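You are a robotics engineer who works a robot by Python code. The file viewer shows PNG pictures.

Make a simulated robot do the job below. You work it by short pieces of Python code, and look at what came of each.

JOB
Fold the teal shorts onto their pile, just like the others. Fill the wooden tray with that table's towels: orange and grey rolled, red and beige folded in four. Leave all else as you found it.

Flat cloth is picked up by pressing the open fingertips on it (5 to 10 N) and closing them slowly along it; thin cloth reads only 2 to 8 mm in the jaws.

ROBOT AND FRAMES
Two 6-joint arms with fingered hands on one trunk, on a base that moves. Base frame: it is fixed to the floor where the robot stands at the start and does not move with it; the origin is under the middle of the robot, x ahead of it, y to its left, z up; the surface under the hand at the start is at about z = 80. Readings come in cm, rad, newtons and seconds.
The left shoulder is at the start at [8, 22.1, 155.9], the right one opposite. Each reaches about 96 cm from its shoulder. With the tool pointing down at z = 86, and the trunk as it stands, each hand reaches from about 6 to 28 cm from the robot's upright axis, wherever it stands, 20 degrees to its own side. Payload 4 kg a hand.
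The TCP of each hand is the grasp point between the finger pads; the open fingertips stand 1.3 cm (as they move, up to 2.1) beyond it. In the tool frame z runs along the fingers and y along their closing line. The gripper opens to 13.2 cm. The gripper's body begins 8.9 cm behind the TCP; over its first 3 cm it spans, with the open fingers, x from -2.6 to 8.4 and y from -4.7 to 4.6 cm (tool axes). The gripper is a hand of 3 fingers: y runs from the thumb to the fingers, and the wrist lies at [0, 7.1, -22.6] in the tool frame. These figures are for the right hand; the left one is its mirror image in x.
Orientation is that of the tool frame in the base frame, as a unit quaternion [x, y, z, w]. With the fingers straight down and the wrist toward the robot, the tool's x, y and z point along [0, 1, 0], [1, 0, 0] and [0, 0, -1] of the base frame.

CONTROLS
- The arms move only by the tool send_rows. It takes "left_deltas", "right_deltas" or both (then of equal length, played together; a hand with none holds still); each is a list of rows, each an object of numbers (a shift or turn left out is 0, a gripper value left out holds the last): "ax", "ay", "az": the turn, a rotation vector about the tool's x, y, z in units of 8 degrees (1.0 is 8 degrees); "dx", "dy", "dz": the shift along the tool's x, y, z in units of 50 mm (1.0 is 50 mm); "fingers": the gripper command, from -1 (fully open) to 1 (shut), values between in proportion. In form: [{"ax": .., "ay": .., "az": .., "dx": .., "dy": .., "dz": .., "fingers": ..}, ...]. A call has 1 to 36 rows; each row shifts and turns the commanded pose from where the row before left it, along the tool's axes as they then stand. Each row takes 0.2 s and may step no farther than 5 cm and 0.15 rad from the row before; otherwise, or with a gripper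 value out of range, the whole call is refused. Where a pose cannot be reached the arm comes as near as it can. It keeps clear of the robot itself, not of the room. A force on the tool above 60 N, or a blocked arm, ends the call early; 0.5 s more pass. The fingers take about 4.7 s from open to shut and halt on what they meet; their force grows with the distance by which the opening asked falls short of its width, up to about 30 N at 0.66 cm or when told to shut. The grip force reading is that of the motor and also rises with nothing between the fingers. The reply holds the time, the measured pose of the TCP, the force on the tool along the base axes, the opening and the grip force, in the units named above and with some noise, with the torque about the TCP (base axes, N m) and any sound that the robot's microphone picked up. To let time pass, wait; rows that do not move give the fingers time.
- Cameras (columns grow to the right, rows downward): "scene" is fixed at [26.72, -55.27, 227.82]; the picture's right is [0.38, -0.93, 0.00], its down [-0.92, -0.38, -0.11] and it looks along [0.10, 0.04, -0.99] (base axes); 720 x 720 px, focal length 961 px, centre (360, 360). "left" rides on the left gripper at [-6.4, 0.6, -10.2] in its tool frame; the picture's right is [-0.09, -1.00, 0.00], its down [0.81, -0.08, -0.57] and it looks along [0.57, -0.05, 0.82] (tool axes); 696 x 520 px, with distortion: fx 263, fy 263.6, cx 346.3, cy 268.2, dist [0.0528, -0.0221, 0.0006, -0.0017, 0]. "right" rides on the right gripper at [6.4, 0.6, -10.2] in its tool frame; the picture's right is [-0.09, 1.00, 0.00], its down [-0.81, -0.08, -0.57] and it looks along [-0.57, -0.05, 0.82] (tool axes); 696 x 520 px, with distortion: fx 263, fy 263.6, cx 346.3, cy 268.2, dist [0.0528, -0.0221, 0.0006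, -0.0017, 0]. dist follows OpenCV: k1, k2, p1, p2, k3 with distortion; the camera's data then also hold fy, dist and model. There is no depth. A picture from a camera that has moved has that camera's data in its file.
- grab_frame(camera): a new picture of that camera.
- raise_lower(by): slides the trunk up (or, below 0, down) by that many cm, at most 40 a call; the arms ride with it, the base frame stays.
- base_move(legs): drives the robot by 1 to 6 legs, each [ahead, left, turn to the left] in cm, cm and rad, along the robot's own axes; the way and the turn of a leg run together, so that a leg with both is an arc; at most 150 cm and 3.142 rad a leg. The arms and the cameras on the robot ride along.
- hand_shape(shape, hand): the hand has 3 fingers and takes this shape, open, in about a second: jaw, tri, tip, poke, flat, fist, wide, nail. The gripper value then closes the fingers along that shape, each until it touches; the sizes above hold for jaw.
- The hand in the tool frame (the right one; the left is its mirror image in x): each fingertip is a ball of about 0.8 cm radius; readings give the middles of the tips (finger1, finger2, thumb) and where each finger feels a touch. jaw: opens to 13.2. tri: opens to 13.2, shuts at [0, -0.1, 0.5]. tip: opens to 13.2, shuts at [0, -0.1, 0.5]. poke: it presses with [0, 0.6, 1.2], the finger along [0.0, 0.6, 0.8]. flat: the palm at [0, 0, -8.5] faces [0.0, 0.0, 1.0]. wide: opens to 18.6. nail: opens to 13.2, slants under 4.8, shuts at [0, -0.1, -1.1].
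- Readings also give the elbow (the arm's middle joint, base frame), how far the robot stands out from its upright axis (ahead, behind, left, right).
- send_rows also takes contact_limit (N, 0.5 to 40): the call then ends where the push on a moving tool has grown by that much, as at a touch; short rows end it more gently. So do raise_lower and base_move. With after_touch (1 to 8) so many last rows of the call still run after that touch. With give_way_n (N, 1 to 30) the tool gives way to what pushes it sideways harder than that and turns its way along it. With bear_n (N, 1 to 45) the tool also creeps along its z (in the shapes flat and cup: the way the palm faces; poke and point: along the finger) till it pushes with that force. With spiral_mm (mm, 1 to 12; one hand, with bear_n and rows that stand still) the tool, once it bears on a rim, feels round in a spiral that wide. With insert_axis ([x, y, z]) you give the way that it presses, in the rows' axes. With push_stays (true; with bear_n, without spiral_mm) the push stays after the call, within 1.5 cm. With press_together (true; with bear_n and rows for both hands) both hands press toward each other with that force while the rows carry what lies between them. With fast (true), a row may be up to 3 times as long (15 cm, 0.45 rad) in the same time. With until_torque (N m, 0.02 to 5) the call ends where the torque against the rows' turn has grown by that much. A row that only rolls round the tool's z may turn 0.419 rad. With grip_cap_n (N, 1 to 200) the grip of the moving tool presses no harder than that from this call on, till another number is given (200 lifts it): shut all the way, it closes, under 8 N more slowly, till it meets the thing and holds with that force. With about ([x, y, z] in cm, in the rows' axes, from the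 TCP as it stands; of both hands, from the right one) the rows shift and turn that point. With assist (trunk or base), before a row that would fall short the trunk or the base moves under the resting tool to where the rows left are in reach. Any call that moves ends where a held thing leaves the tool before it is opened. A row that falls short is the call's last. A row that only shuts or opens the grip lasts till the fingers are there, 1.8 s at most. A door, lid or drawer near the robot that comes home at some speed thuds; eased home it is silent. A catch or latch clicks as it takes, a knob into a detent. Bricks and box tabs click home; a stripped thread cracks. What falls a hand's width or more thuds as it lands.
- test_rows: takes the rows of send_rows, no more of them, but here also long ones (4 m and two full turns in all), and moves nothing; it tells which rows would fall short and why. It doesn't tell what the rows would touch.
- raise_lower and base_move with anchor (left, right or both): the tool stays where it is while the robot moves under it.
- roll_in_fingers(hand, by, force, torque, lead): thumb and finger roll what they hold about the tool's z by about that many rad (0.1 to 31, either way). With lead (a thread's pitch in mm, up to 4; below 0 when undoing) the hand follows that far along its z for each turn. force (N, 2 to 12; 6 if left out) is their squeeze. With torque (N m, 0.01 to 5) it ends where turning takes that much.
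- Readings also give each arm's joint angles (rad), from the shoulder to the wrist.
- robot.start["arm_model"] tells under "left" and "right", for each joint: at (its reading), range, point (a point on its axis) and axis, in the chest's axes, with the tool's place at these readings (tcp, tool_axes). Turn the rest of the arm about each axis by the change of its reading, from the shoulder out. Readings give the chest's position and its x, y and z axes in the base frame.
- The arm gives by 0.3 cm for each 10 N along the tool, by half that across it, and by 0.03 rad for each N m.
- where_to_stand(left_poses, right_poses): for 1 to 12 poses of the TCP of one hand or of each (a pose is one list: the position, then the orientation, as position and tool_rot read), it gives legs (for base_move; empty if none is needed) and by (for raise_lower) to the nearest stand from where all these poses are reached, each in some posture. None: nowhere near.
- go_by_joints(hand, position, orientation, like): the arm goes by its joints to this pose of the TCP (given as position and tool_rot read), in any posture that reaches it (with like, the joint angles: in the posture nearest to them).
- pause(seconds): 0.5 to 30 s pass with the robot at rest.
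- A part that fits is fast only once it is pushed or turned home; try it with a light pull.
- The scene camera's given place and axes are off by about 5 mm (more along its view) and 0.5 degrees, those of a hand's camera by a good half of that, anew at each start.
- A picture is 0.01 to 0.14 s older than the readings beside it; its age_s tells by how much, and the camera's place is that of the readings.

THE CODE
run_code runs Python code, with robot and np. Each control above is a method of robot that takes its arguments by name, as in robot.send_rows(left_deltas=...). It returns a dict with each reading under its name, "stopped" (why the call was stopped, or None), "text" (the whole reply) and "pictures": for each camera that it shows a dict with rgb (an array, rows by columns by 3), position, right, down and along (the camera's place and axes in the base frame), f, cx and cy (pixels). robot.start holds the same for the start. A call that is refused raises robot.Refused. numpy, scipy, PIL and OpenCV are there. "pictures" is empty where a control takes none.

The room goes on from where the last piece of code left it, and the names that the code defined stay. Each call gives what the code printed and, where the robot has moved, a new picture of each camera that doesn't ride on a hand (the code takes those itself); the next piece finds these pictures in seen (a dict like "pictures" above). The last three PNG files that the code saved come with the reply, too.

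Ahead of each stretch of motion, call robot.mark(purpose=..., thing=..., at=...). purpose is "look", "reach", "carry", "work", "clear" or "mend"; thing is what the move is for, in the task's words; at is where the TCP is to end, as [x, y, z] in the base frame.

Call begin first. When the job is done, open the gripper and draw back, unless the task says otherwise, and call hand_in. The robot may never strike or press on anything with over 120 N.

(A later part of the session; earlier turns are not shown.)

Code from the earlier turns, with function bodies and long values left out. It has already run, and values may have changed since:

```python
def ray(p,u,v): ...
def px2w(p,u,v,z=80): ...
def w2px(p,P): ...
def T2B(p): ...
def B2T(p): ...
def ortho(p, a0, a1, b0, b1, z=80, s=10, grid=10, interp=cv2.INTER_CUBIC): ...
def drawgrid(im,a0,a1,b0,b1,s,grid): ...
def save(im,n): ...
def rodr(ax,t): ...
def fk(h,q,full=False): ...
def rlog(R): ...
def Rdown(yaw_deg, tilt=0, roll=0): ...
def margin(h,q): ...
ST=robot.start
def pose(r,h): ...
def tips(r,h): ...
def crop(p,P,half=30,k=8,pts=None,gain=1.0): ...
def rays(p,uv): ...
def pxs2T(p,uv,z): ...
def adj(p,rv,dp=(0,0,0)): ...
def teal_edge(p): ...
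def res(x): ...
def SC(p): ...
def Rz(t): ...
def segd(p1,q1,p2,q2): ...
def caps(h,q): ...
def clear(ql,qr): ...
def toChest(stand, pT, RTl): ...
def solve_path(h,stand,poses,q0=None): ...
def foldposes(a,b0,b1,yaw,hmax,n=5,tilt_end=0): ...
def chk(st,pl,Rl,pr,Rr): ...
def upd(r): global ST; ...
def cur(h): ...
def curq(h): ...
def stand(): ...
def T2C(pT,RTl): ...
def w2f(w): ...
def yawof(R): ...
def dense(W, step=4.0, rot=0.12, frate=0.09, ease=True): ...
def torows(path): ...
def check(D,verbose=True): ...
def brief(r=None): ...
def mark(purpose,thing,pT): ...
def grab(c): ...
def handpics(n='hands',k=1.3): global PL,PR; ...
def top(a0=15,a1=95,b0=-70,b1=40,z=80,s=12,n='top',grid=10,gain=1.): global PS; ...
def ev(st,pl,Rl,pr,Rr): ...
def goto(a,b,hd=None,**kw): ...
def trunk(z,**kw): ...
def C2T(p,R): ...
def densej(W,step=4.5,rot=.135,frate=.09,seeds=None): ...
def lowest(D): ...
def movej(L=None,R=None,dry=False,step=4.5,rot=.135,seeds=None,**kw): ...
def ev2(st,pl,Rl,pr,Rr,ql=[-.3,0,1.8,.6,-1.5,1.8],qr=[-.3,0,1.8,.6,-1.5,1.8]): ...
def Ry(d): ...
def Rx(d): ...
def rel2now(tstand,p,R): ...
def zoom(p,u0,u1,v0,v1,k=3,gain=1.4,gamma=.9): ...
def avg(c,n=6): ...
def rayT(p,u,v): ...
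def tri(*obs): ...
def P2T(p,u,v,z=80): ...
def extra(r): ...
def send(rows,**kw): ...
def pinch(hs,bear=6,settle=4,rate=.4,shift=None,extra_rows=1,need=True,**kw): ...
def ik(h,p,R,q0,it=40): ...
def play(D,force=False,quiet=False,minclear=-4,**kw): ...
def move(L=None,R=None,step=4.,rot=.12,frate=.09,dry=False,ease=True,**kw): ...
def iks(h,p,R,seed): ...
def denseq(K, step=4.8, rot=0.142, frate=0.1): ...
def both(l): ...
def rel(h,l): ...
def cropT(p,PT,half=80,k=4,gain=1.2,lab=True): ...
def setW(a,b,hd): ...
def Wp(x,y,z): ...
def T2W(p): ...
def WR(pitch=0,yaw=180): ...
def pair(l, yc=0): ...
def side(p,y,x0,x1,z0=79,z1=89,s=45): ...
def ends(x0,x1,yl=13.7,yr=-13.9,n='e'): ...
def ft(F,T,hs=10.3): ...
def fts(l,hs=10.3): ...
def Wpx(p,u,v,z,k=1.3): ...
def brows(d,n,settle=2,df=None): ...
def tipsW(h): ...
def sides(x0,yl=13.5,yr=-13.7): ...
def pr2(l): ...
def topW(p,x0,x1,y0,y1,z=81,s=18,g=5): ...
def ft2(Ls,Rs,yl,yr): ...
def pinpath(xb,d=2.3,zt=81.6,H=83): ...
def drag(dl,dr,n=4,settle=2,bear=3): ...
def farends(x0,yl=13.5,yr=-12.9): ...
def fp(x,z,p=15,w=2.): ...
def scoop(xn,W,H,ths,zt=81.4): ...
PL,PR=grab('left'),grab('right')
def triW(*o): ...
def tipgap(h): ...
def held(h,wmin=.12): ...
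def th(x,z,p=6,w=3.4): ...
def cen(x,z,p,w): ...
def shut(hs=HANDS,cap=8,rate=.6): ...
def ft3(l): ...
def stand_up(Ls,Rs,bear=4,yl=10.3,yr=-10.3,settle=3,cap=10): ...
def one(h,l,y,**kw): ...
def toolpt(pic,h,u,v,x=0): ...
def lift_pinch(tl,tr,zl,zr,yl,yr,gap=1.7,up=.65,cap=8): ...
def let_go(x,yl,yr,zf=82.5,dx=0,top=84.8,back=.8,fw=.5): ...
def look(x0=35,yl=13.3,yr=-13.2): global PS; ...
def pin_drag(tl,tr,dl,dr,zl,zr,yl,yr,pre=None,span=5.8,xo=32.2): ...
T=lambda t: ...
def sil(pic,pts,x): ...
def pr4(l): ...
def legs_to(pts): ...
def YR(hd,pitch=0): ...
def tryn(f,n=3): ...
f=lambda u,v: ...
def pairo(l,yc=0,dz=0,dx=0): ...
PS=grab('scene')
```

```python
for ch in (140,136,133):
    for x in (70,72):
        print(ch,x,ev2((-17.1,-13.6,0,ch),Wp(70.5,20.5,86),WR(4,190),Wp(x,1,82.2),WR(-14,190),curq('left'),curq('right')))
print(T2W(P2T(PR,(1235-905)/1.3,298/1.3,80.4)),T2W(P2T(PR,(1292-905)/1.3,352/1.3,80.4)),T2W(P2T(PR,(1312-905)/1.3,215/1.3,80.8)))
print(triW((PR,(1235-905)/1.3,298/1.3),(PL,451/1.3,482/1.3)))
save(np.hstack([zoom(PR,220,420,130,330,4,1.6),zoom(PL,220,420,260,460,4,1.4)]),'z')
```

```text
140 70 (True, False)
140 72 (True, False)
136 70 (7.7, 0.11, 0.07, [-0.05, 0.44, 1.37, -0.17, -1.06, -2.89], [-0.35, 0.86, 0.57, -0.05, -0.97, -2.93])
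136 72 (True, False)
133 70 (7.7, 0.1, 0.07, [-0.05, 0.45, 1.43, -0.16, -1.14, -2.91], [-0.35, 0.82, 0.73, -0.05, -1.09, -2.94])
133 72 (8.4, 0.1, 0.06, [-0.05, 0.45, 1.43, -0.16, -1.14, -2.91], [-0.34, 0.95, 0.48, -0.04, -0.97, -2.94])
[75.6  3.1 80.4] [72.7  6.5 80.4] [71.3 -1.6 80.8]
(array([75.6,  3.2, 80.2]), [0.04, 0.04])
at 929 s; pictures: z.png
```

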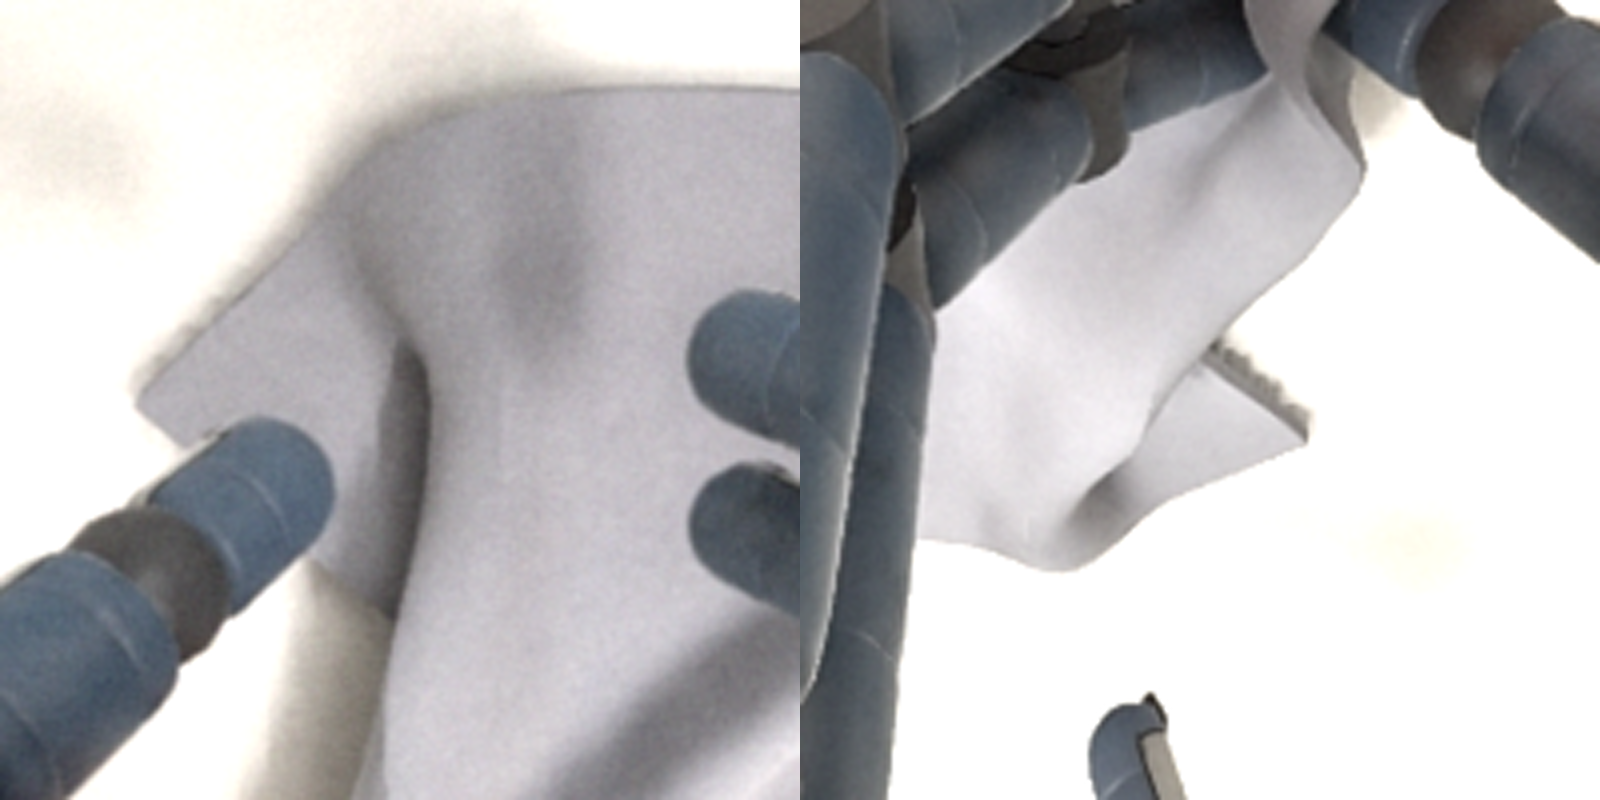

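```python
mark('mend','grey towel',Wp(73.5,.5,82))
goto(-9,-13.6,0,anchor='both')
def thumb_pose(x,y,z,pitch,yaw,w):
    R=WR(pitch,yaw); return (Wp(x,y,z)-R@np.array([0,-(w+1.6)/2,.4]),R,w)
move(R=[thumb_pose(73.4,4.4,83.6,-14,186,3.9),thumb_pose(73.1,4.6,81.15,-16,186,3.9)],step=1.8,quiet=True)
print(tipsW('right'),ST['right_wrist_force']); handpics('h0')
move(R=[thumb_pose(76.2,.9,81.1,-14,186,3.9)],step=1.2,quiet=True)
print(tipsW('right'),ST['right_wrist_force'])
handpics('h'); PS=grab('scene'); save(np.hstack([topW(p,60,80,-10,24,80.5,16,2) for p in (PS,PL,PR)]),'t'); print(tipgap('left'))
```

```text
L [52.8  7.  86. ] yaw -170 z [ 0.07 -0.   -1.  ] w 0.94 g 12.2 F [ 1.1 -0.4 -0.4] tipz [85.6 85.6 85.9]
R [ 51.3 -13.   87. ] yaw -171 z [ 0.03  0.   -1.  ] w 4.17 g 0.1 F [-0.  -0.4  1.6] tipz [86.3 86.3 86.7]
t 931.1 stand [ -8.8 -13.3   0.2 139.9] stopped: None
[[68.   2.8 82.8]
 [67.9  5.2 82.6]
 [73.3  4.6 81.3]] [0.7, -1.2, 4.4]
[[70.9 -0.7 82.5]
 [70.8  1.6 82.4]
 [76.3  1.  81.2]] [-1.1, 0.7, 7.2]
1.6949999999999998
at 935 s; pictures: scene, h0.png, h.png, t.png
```

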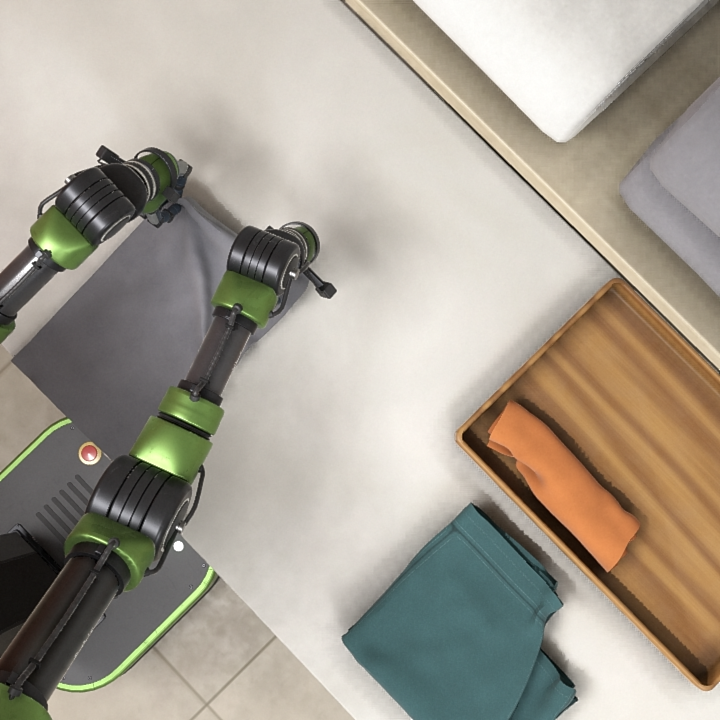

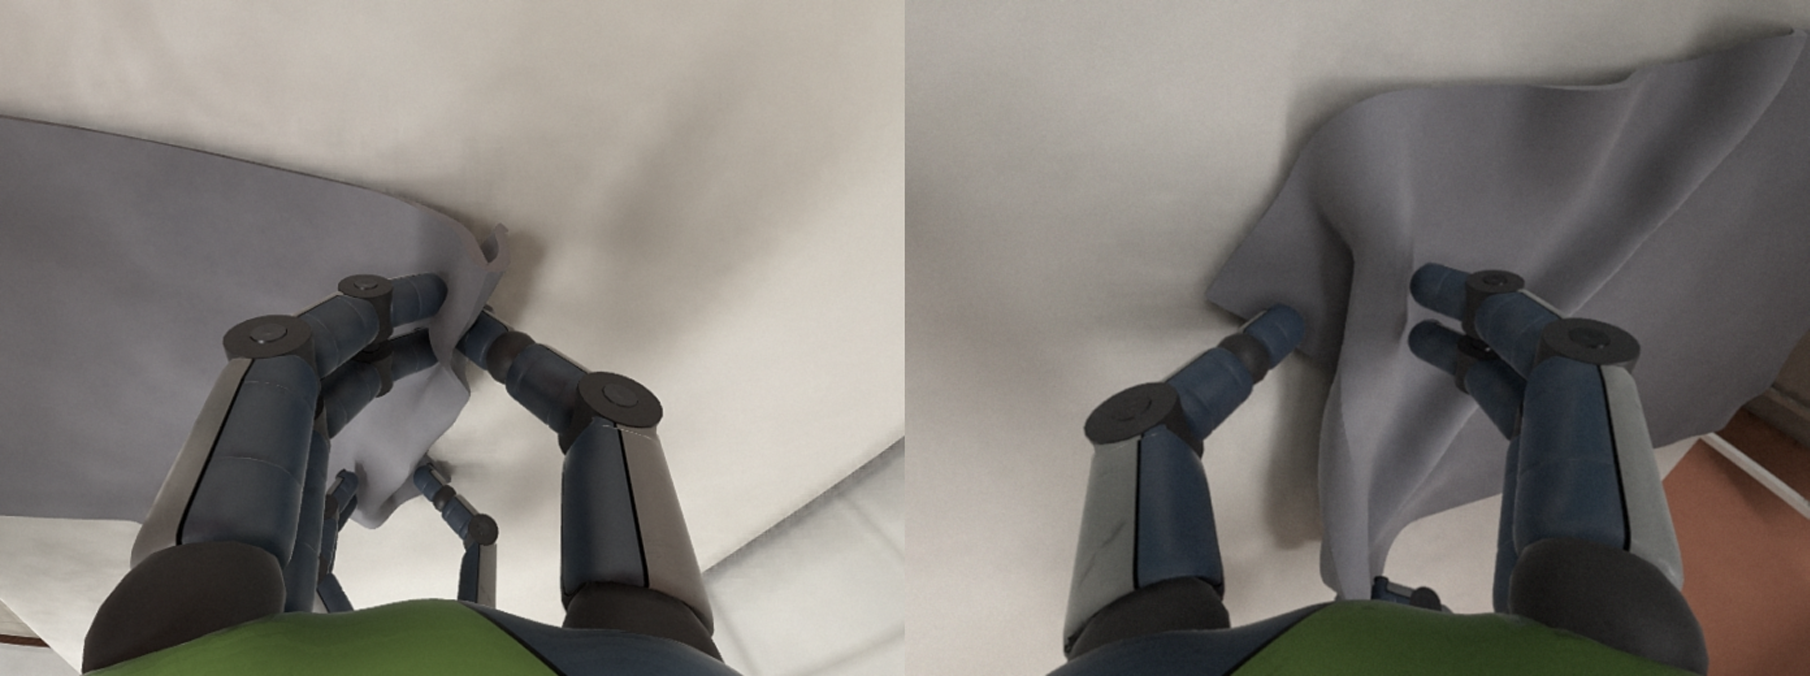

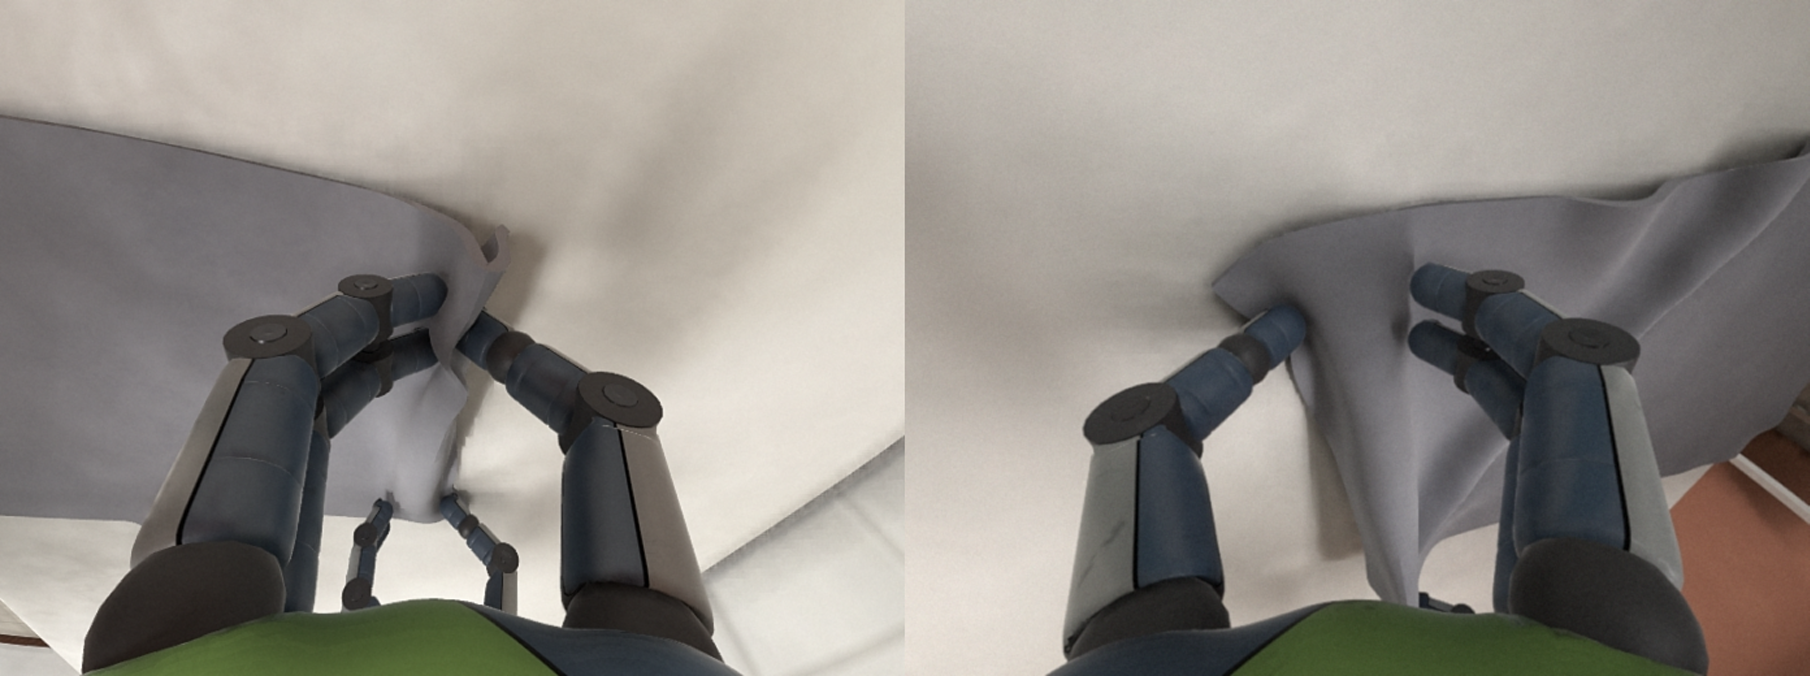

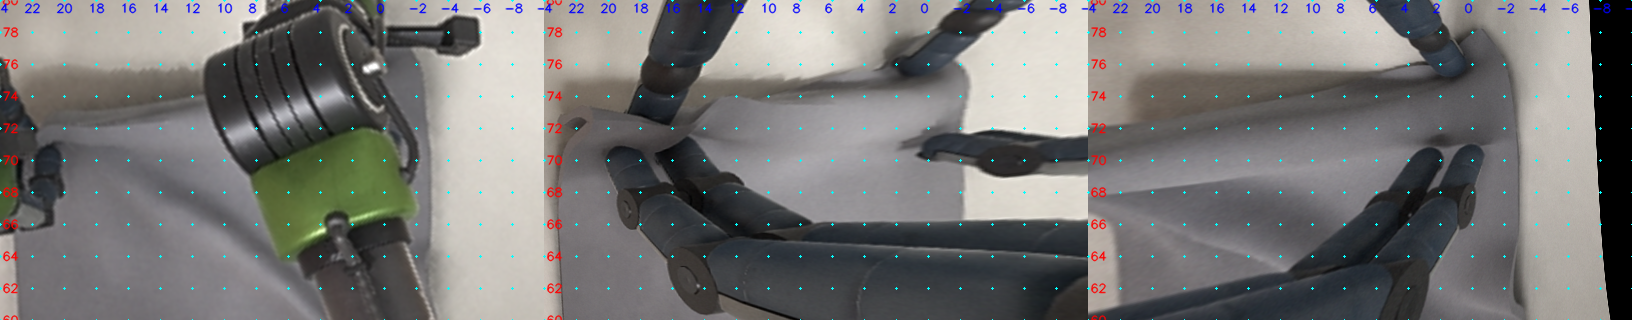

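```python
move(R=[thumb_pose(76.2,.9,81.3,-1,186,4.2)],step=1.2,quiet=True)
print(tipsW('right'),ST['right_wrist_force']); handpics('h0')
tryn(lambda: pinch(['right'],bear=6,settle=2,rate=.4,grip_cap_n=12,need=False)); print(tipgap('left'),tipgap('right'))
handpics('h'); save(np.hstack([side(PL,24,64,79),side(PR,-2.4,64,79)]),'e')
```

```text
[[70.5 -1.  81.4]
 [70.3  1.4 81.2]
 [76.6  0.9 81.2]] [-1.5, 0.8, 9.7]
L [52.8  7.  86. ] yaw -170 z [ 0.07  0.   -1.  ] w 0.94 g 11.7 F [ 0.9 -0.7 -0.4] tipz [85.6 85.6 85.9]
R [ 55.6 -13.   81.5] yaw -174 z [-0.02 -0.01 -1.  ] w 1.21 g 11.6 F [-0.9 -0.6  5.5] tipz [81.3 81.2 81.4]
t 940.6 stand [ -8.9 -13.3   0.2 139.9] stopped: None
1.6949999999999998 1.9300000000000002
at 941 s; pictures: scene, h0.png, h.png, e.png
```

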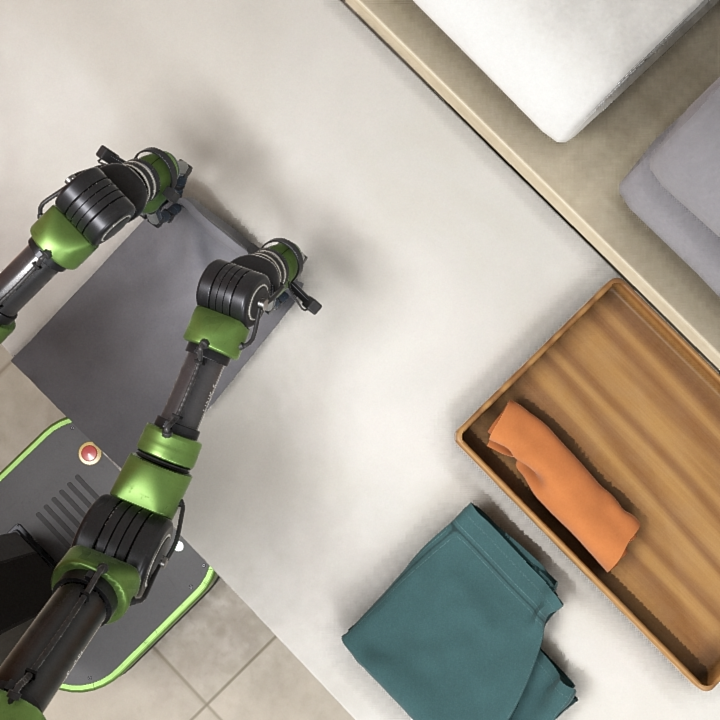

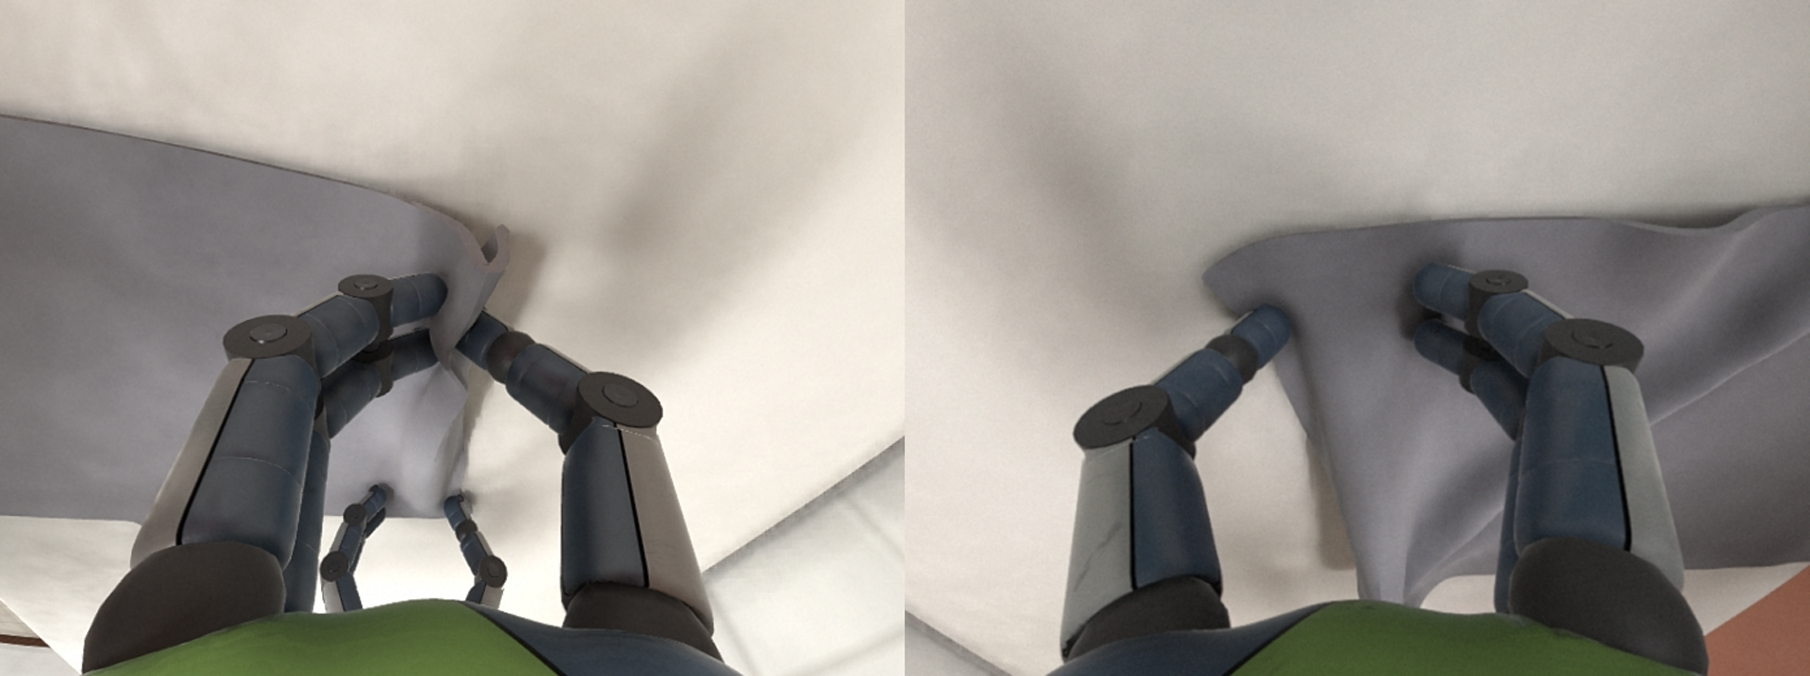

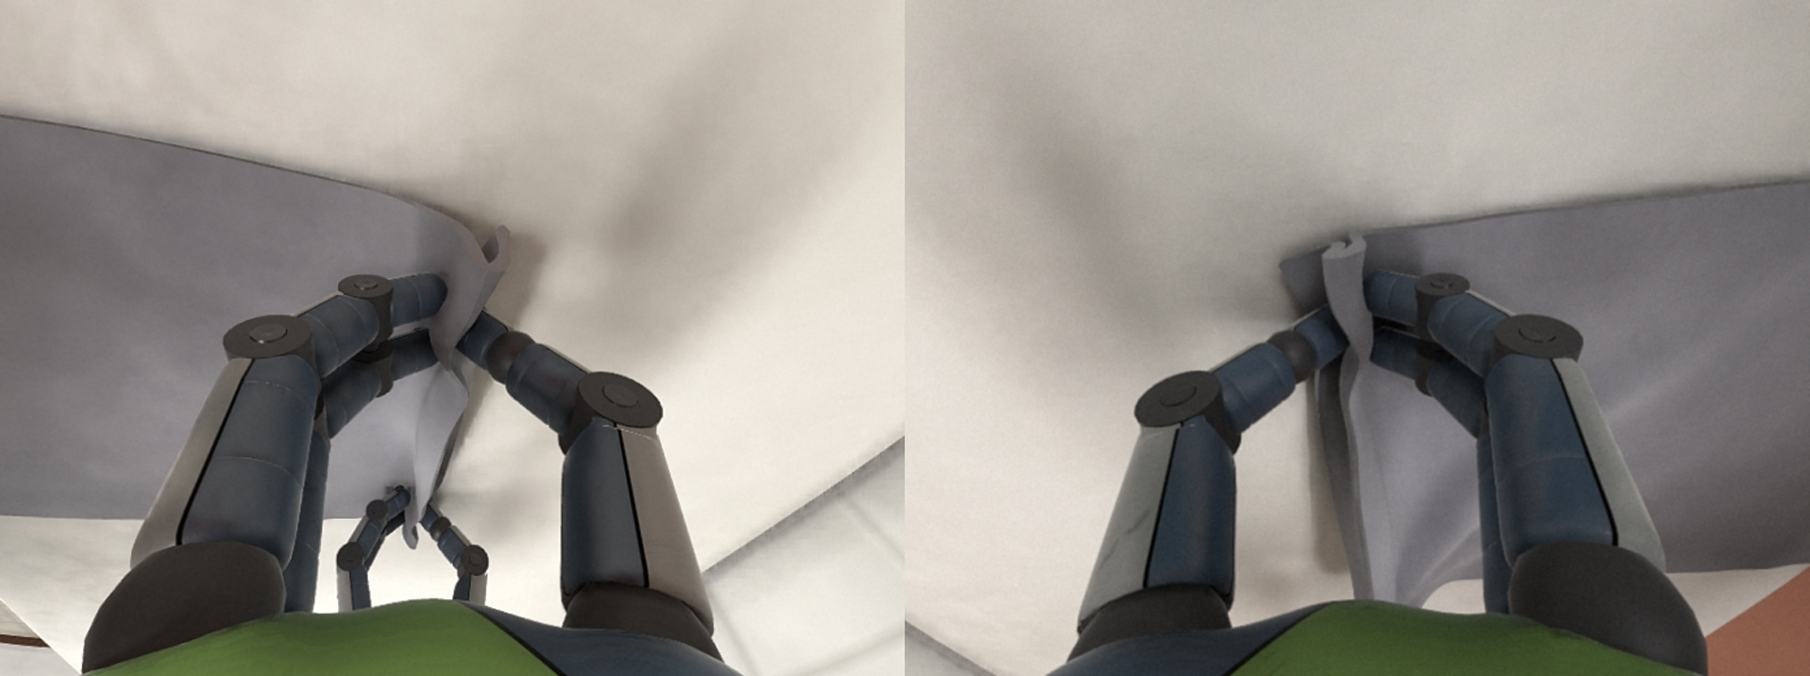

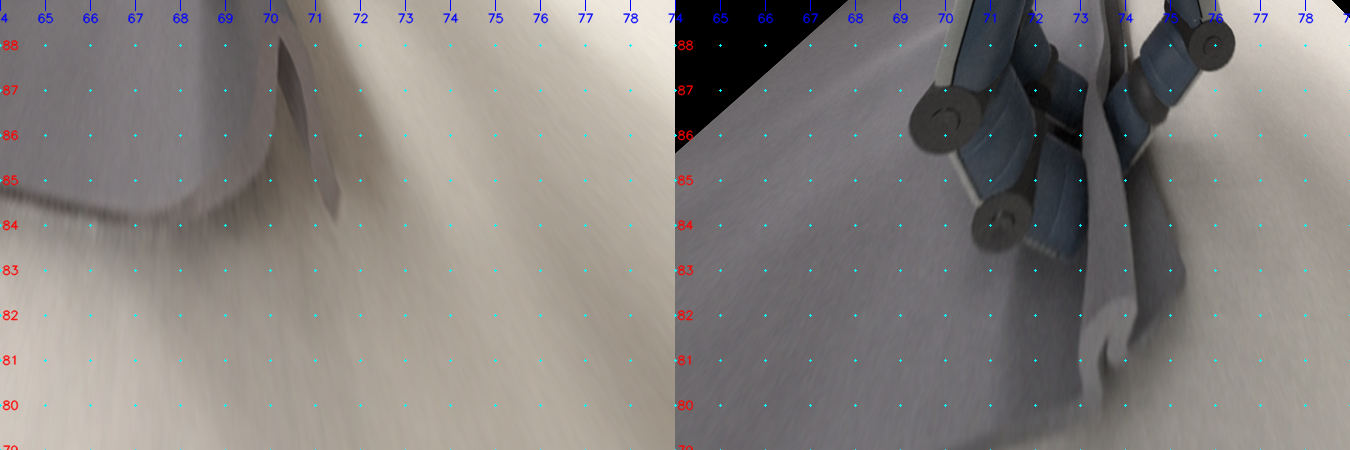

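```python
mark('carry','grey towel',Wp(84,-10.3,125))
P=pairo([(69,104,30,10.3),(77,118,53,10.3),(91,124,62,10.3)],yc=0,dz=.7)
P['L']=[(Wp(70.4,20.3,87),WR(4,189),None),(Wp(69,16,94),WR(14,185),None)]+P['L']; P['R']=[(Wp(72,-.2,86.5),WR(3,186),None),(Wp(69.6,-4.6,94.6),WR(14,183),None)]+P['R']
move(**P,step=[2.5,3.5,4,4,4],quiet=True)
held('left'); held('right')
goto(-17.6,-13.5,0)
print(tipgap('left'),tipgap('right'),T2W(cur('left')[0]),T2W(cur('right')[0])); handpics('h')
```

```text
L [ 64.8  -3.9 124. ] yaw -180 z [ 0.88 -0.   -0.47] w 0.82 g 12.0 F [-1.   1.  -3.3] tipz [123.2 123.3 124.7]
R [ 64.6 -24.6 124.4] yaw 180 z [ 0.88 -0.   -0.47] w 0.97 g 11.8 F [-1.4  0.5  4. ] tipz [123.4 123.5 125.1]
t 947.2 stand [-17.7 -13.6  -0.  139.9] stopped: None
1.67 1.8699999999999999 [ 82.38062204   9.55554713 123.96      ] [ 82.24434328 -11.08509065 124.36      ]
at 947 s; pictures: scene, h.png
```

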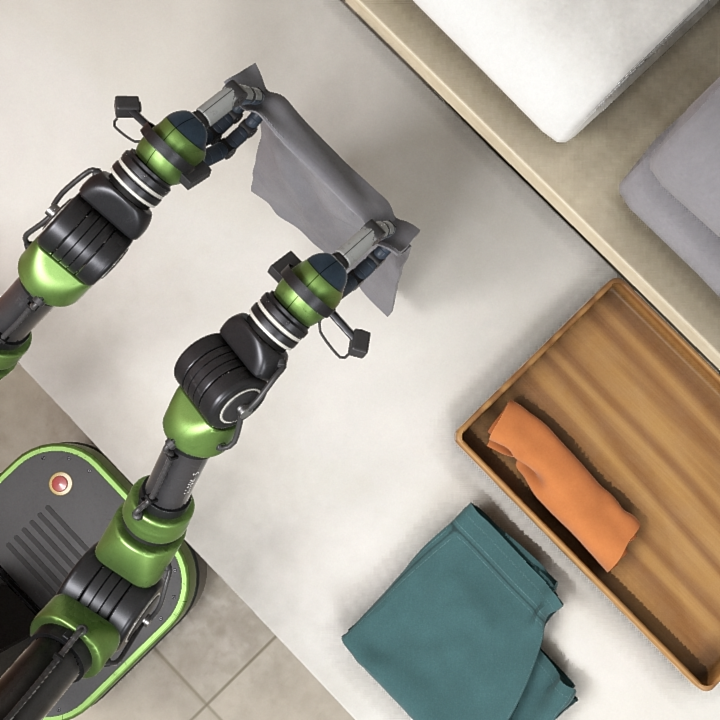

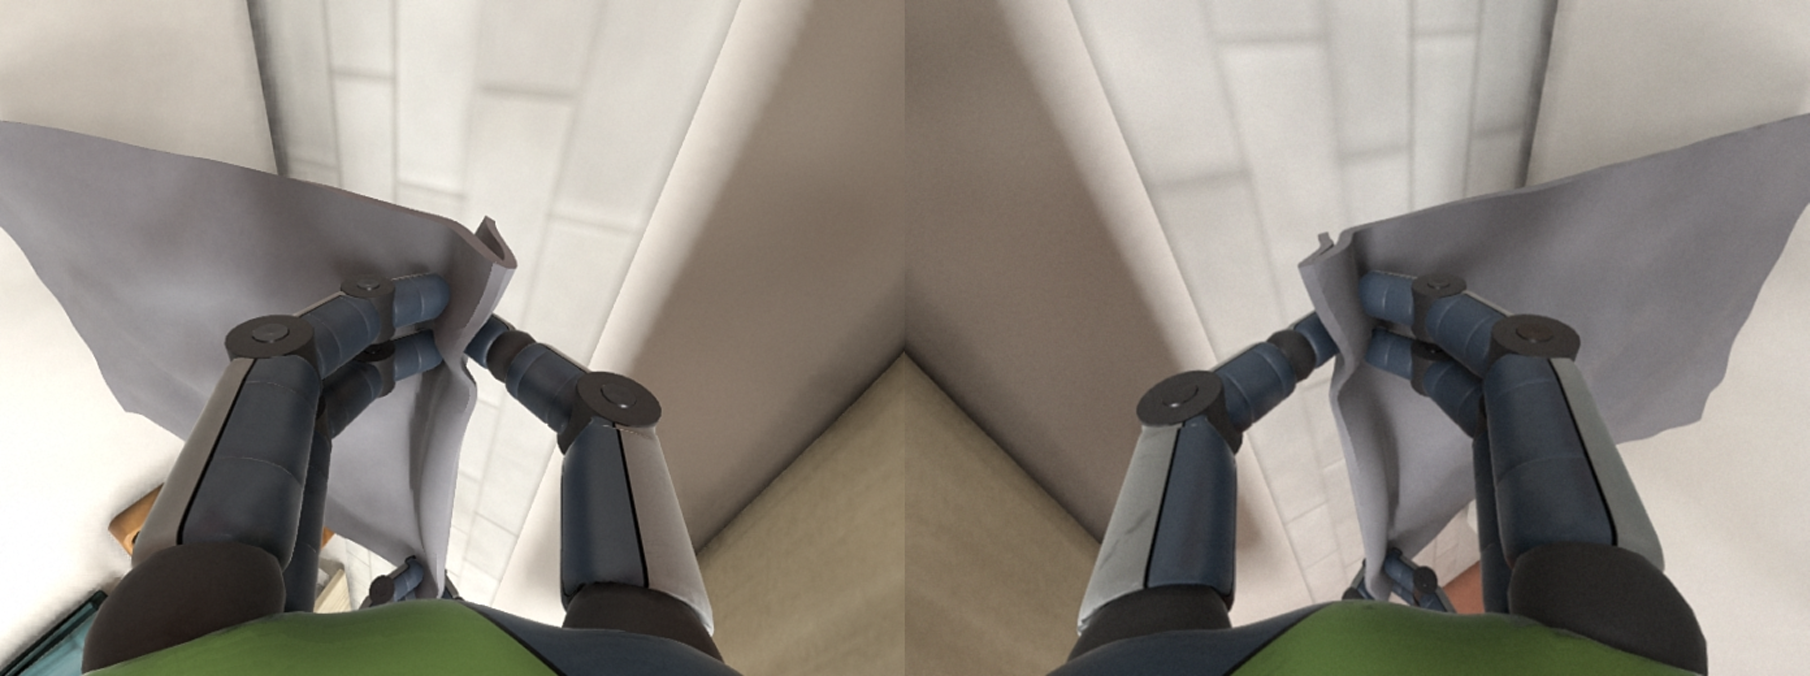

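```python
mark('work','grey towel',Wp(37,-10.8,85))
move(**pairo([(82,119.5,60,10.3),(77,115.3,57,10.3),(67,111.3,51,10.3),(57,107,45,10.3)],yc=-.5,dz=.6),step=3.2,quiet=True)
handpics('h'); PS=grab('scene'); save(topW(PS,40,90,-22,22,80.3,13,5),'t')
```

```text
at 951 s; pictures: scene, h.png, t.png
```

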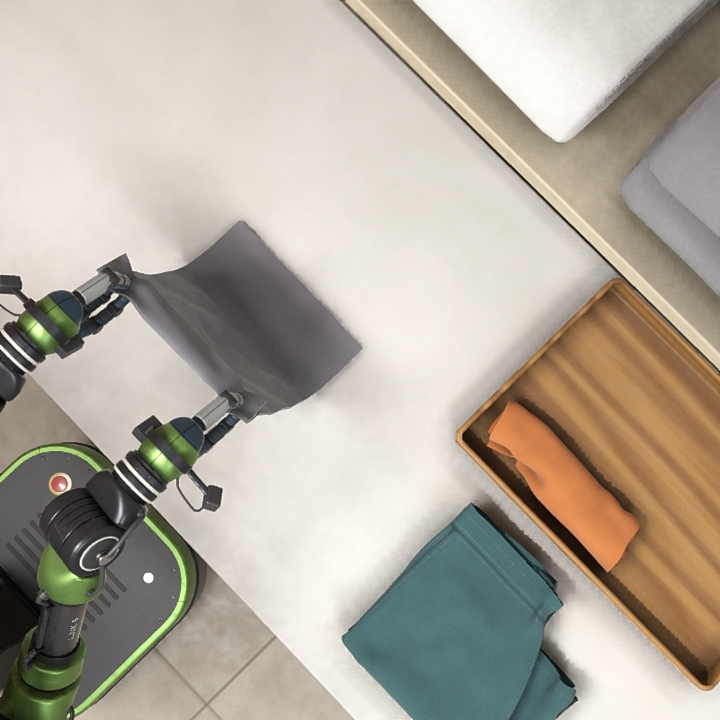

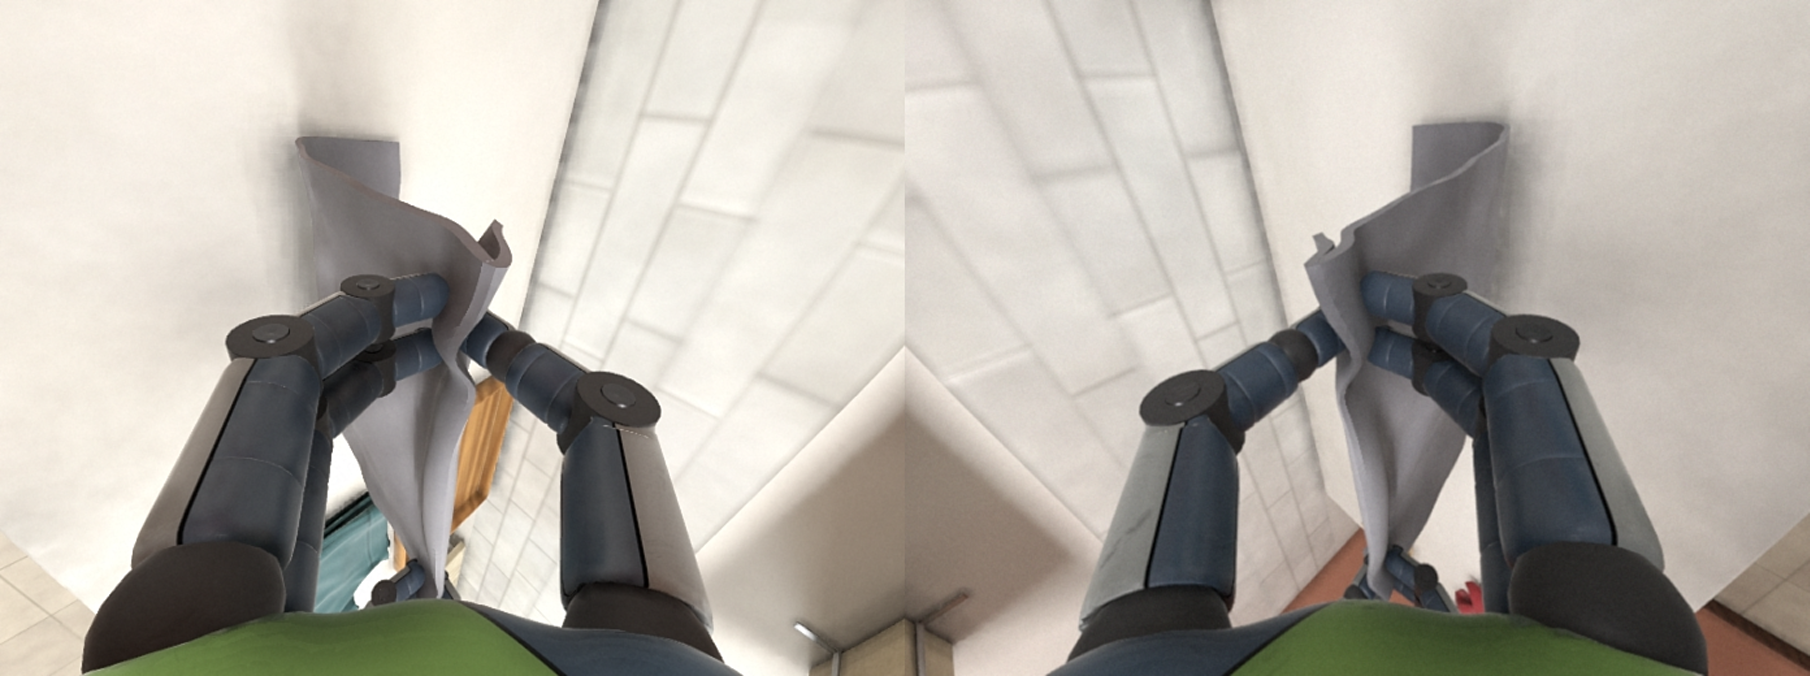

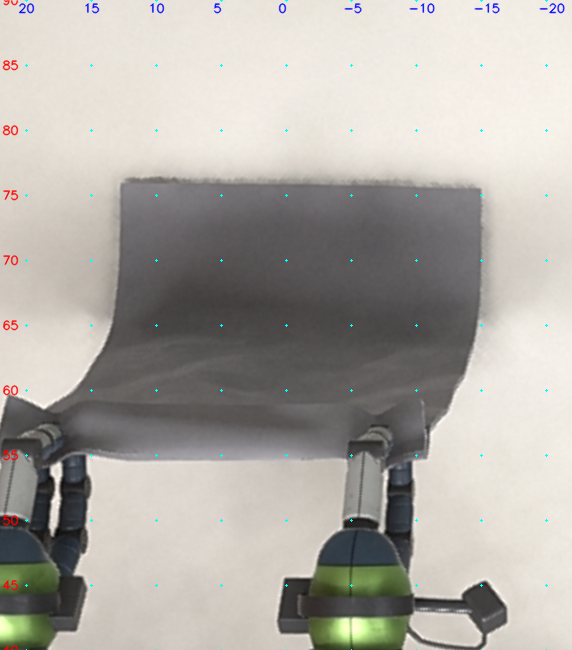

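```python
move(**pairo([(47,96,32,10.3),(39.5,87.5,15,10.3),(36,83.8,-3,10.3)],yc=-.9,dz=.6),step=3.2,quiet=True)
e=sides(31,12.8,-14.6); save(e,'e'); PS=grab('scene'); save(topW(PS,30,80,-20,20,80.4,14,5),'t'); print(tipgap('left'),tipgap('right'))
```

```text
1.6349999999999998 1.715
at 955 s; pictures: scene, h.png, e.png, t.png
```

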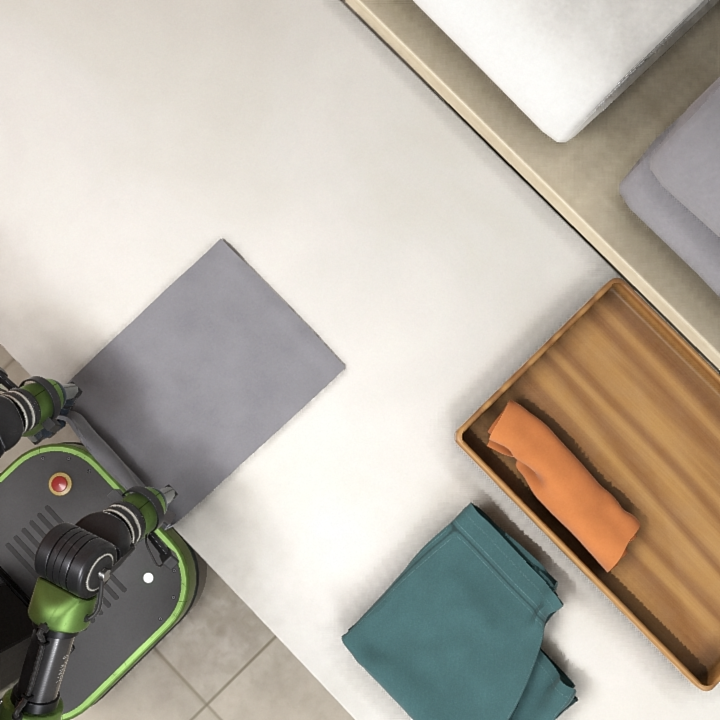

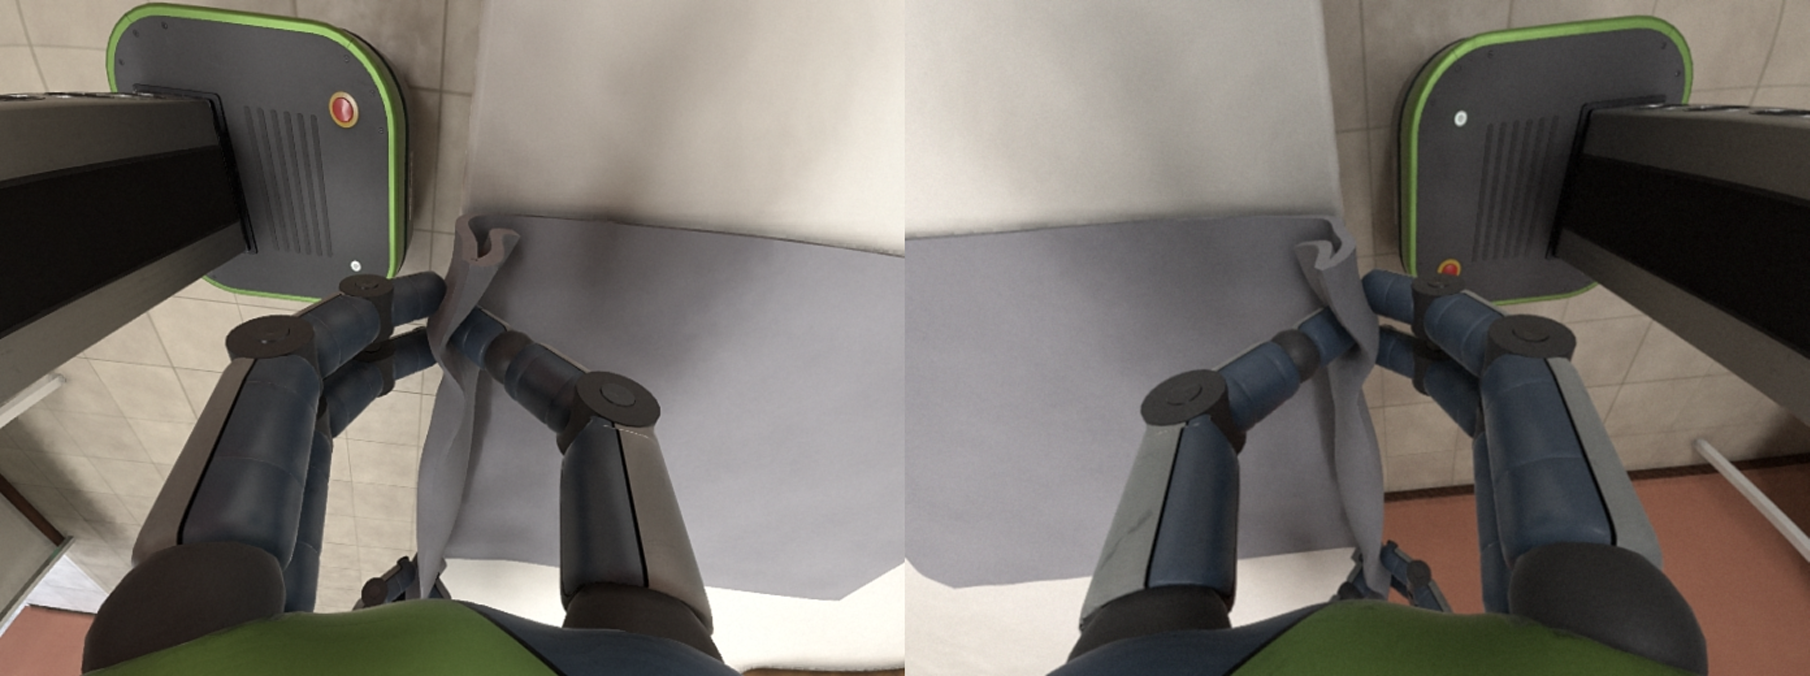

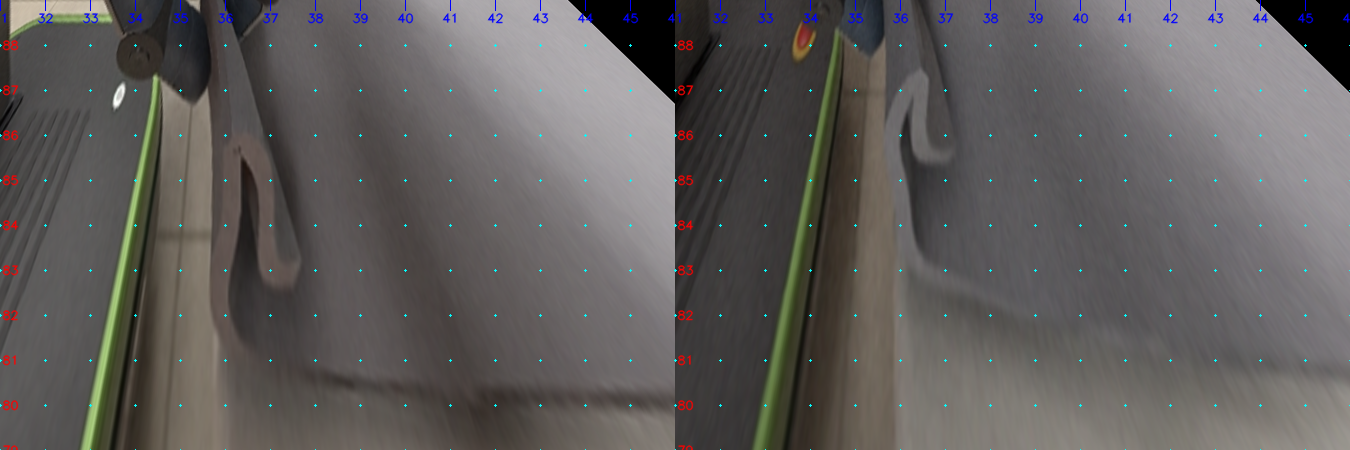

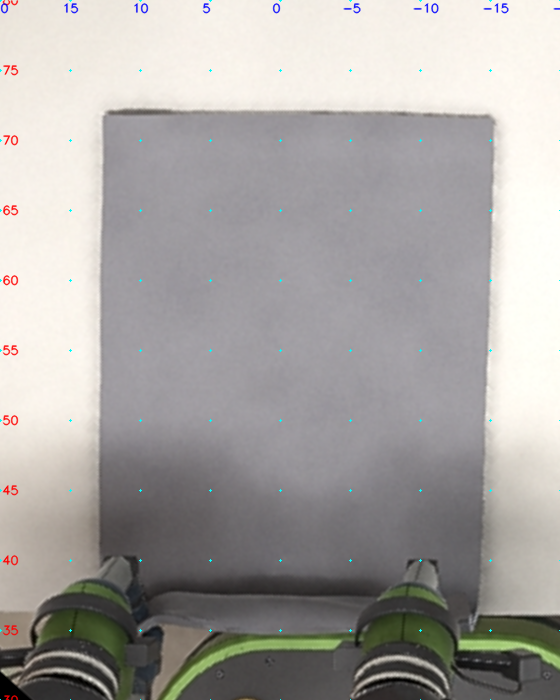

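```python
mark('work','grey towel',Wp(39.5,-11.2,83.2))
move(**pr4([((36.6,83.9),(36.9,84.4),-25,9.4,-11.2),((37.7,83.7),(38.2,84.1),-45,9.4,-11.2),((39.0,83.05),(39.6,83.2),-59,9.4,-11.2)]),step=1.3,quiet=True)
print(tipsW('left'),tipsW('right'),tipgap('left'),tipgap('right'))
def look2(x0=33,yl=12.8,yr=-14.4):
    global PS
    e=sides(x0,yl,yr); save(e,'e'); PS=grab('scene'); save(np.hstack([topW(p,x0-1,x0+17,-17,15,81.5,16,2) for p in (PS,PL,PR)]),'t')
look2(33)
```

```text
[[38.3 10.6 83.8]
 [38.3  8.2 83.6]
 [39.4  9.4 82.4]] [[ 38.6 -12.4  83.8]
 [ 38.6 -10.1  83.8]
 [ 39.7 -11.2  82.6]] 1.655 1.6149999999999998
at 959 s; pictures: scene, h.png, e.png, t.png
```

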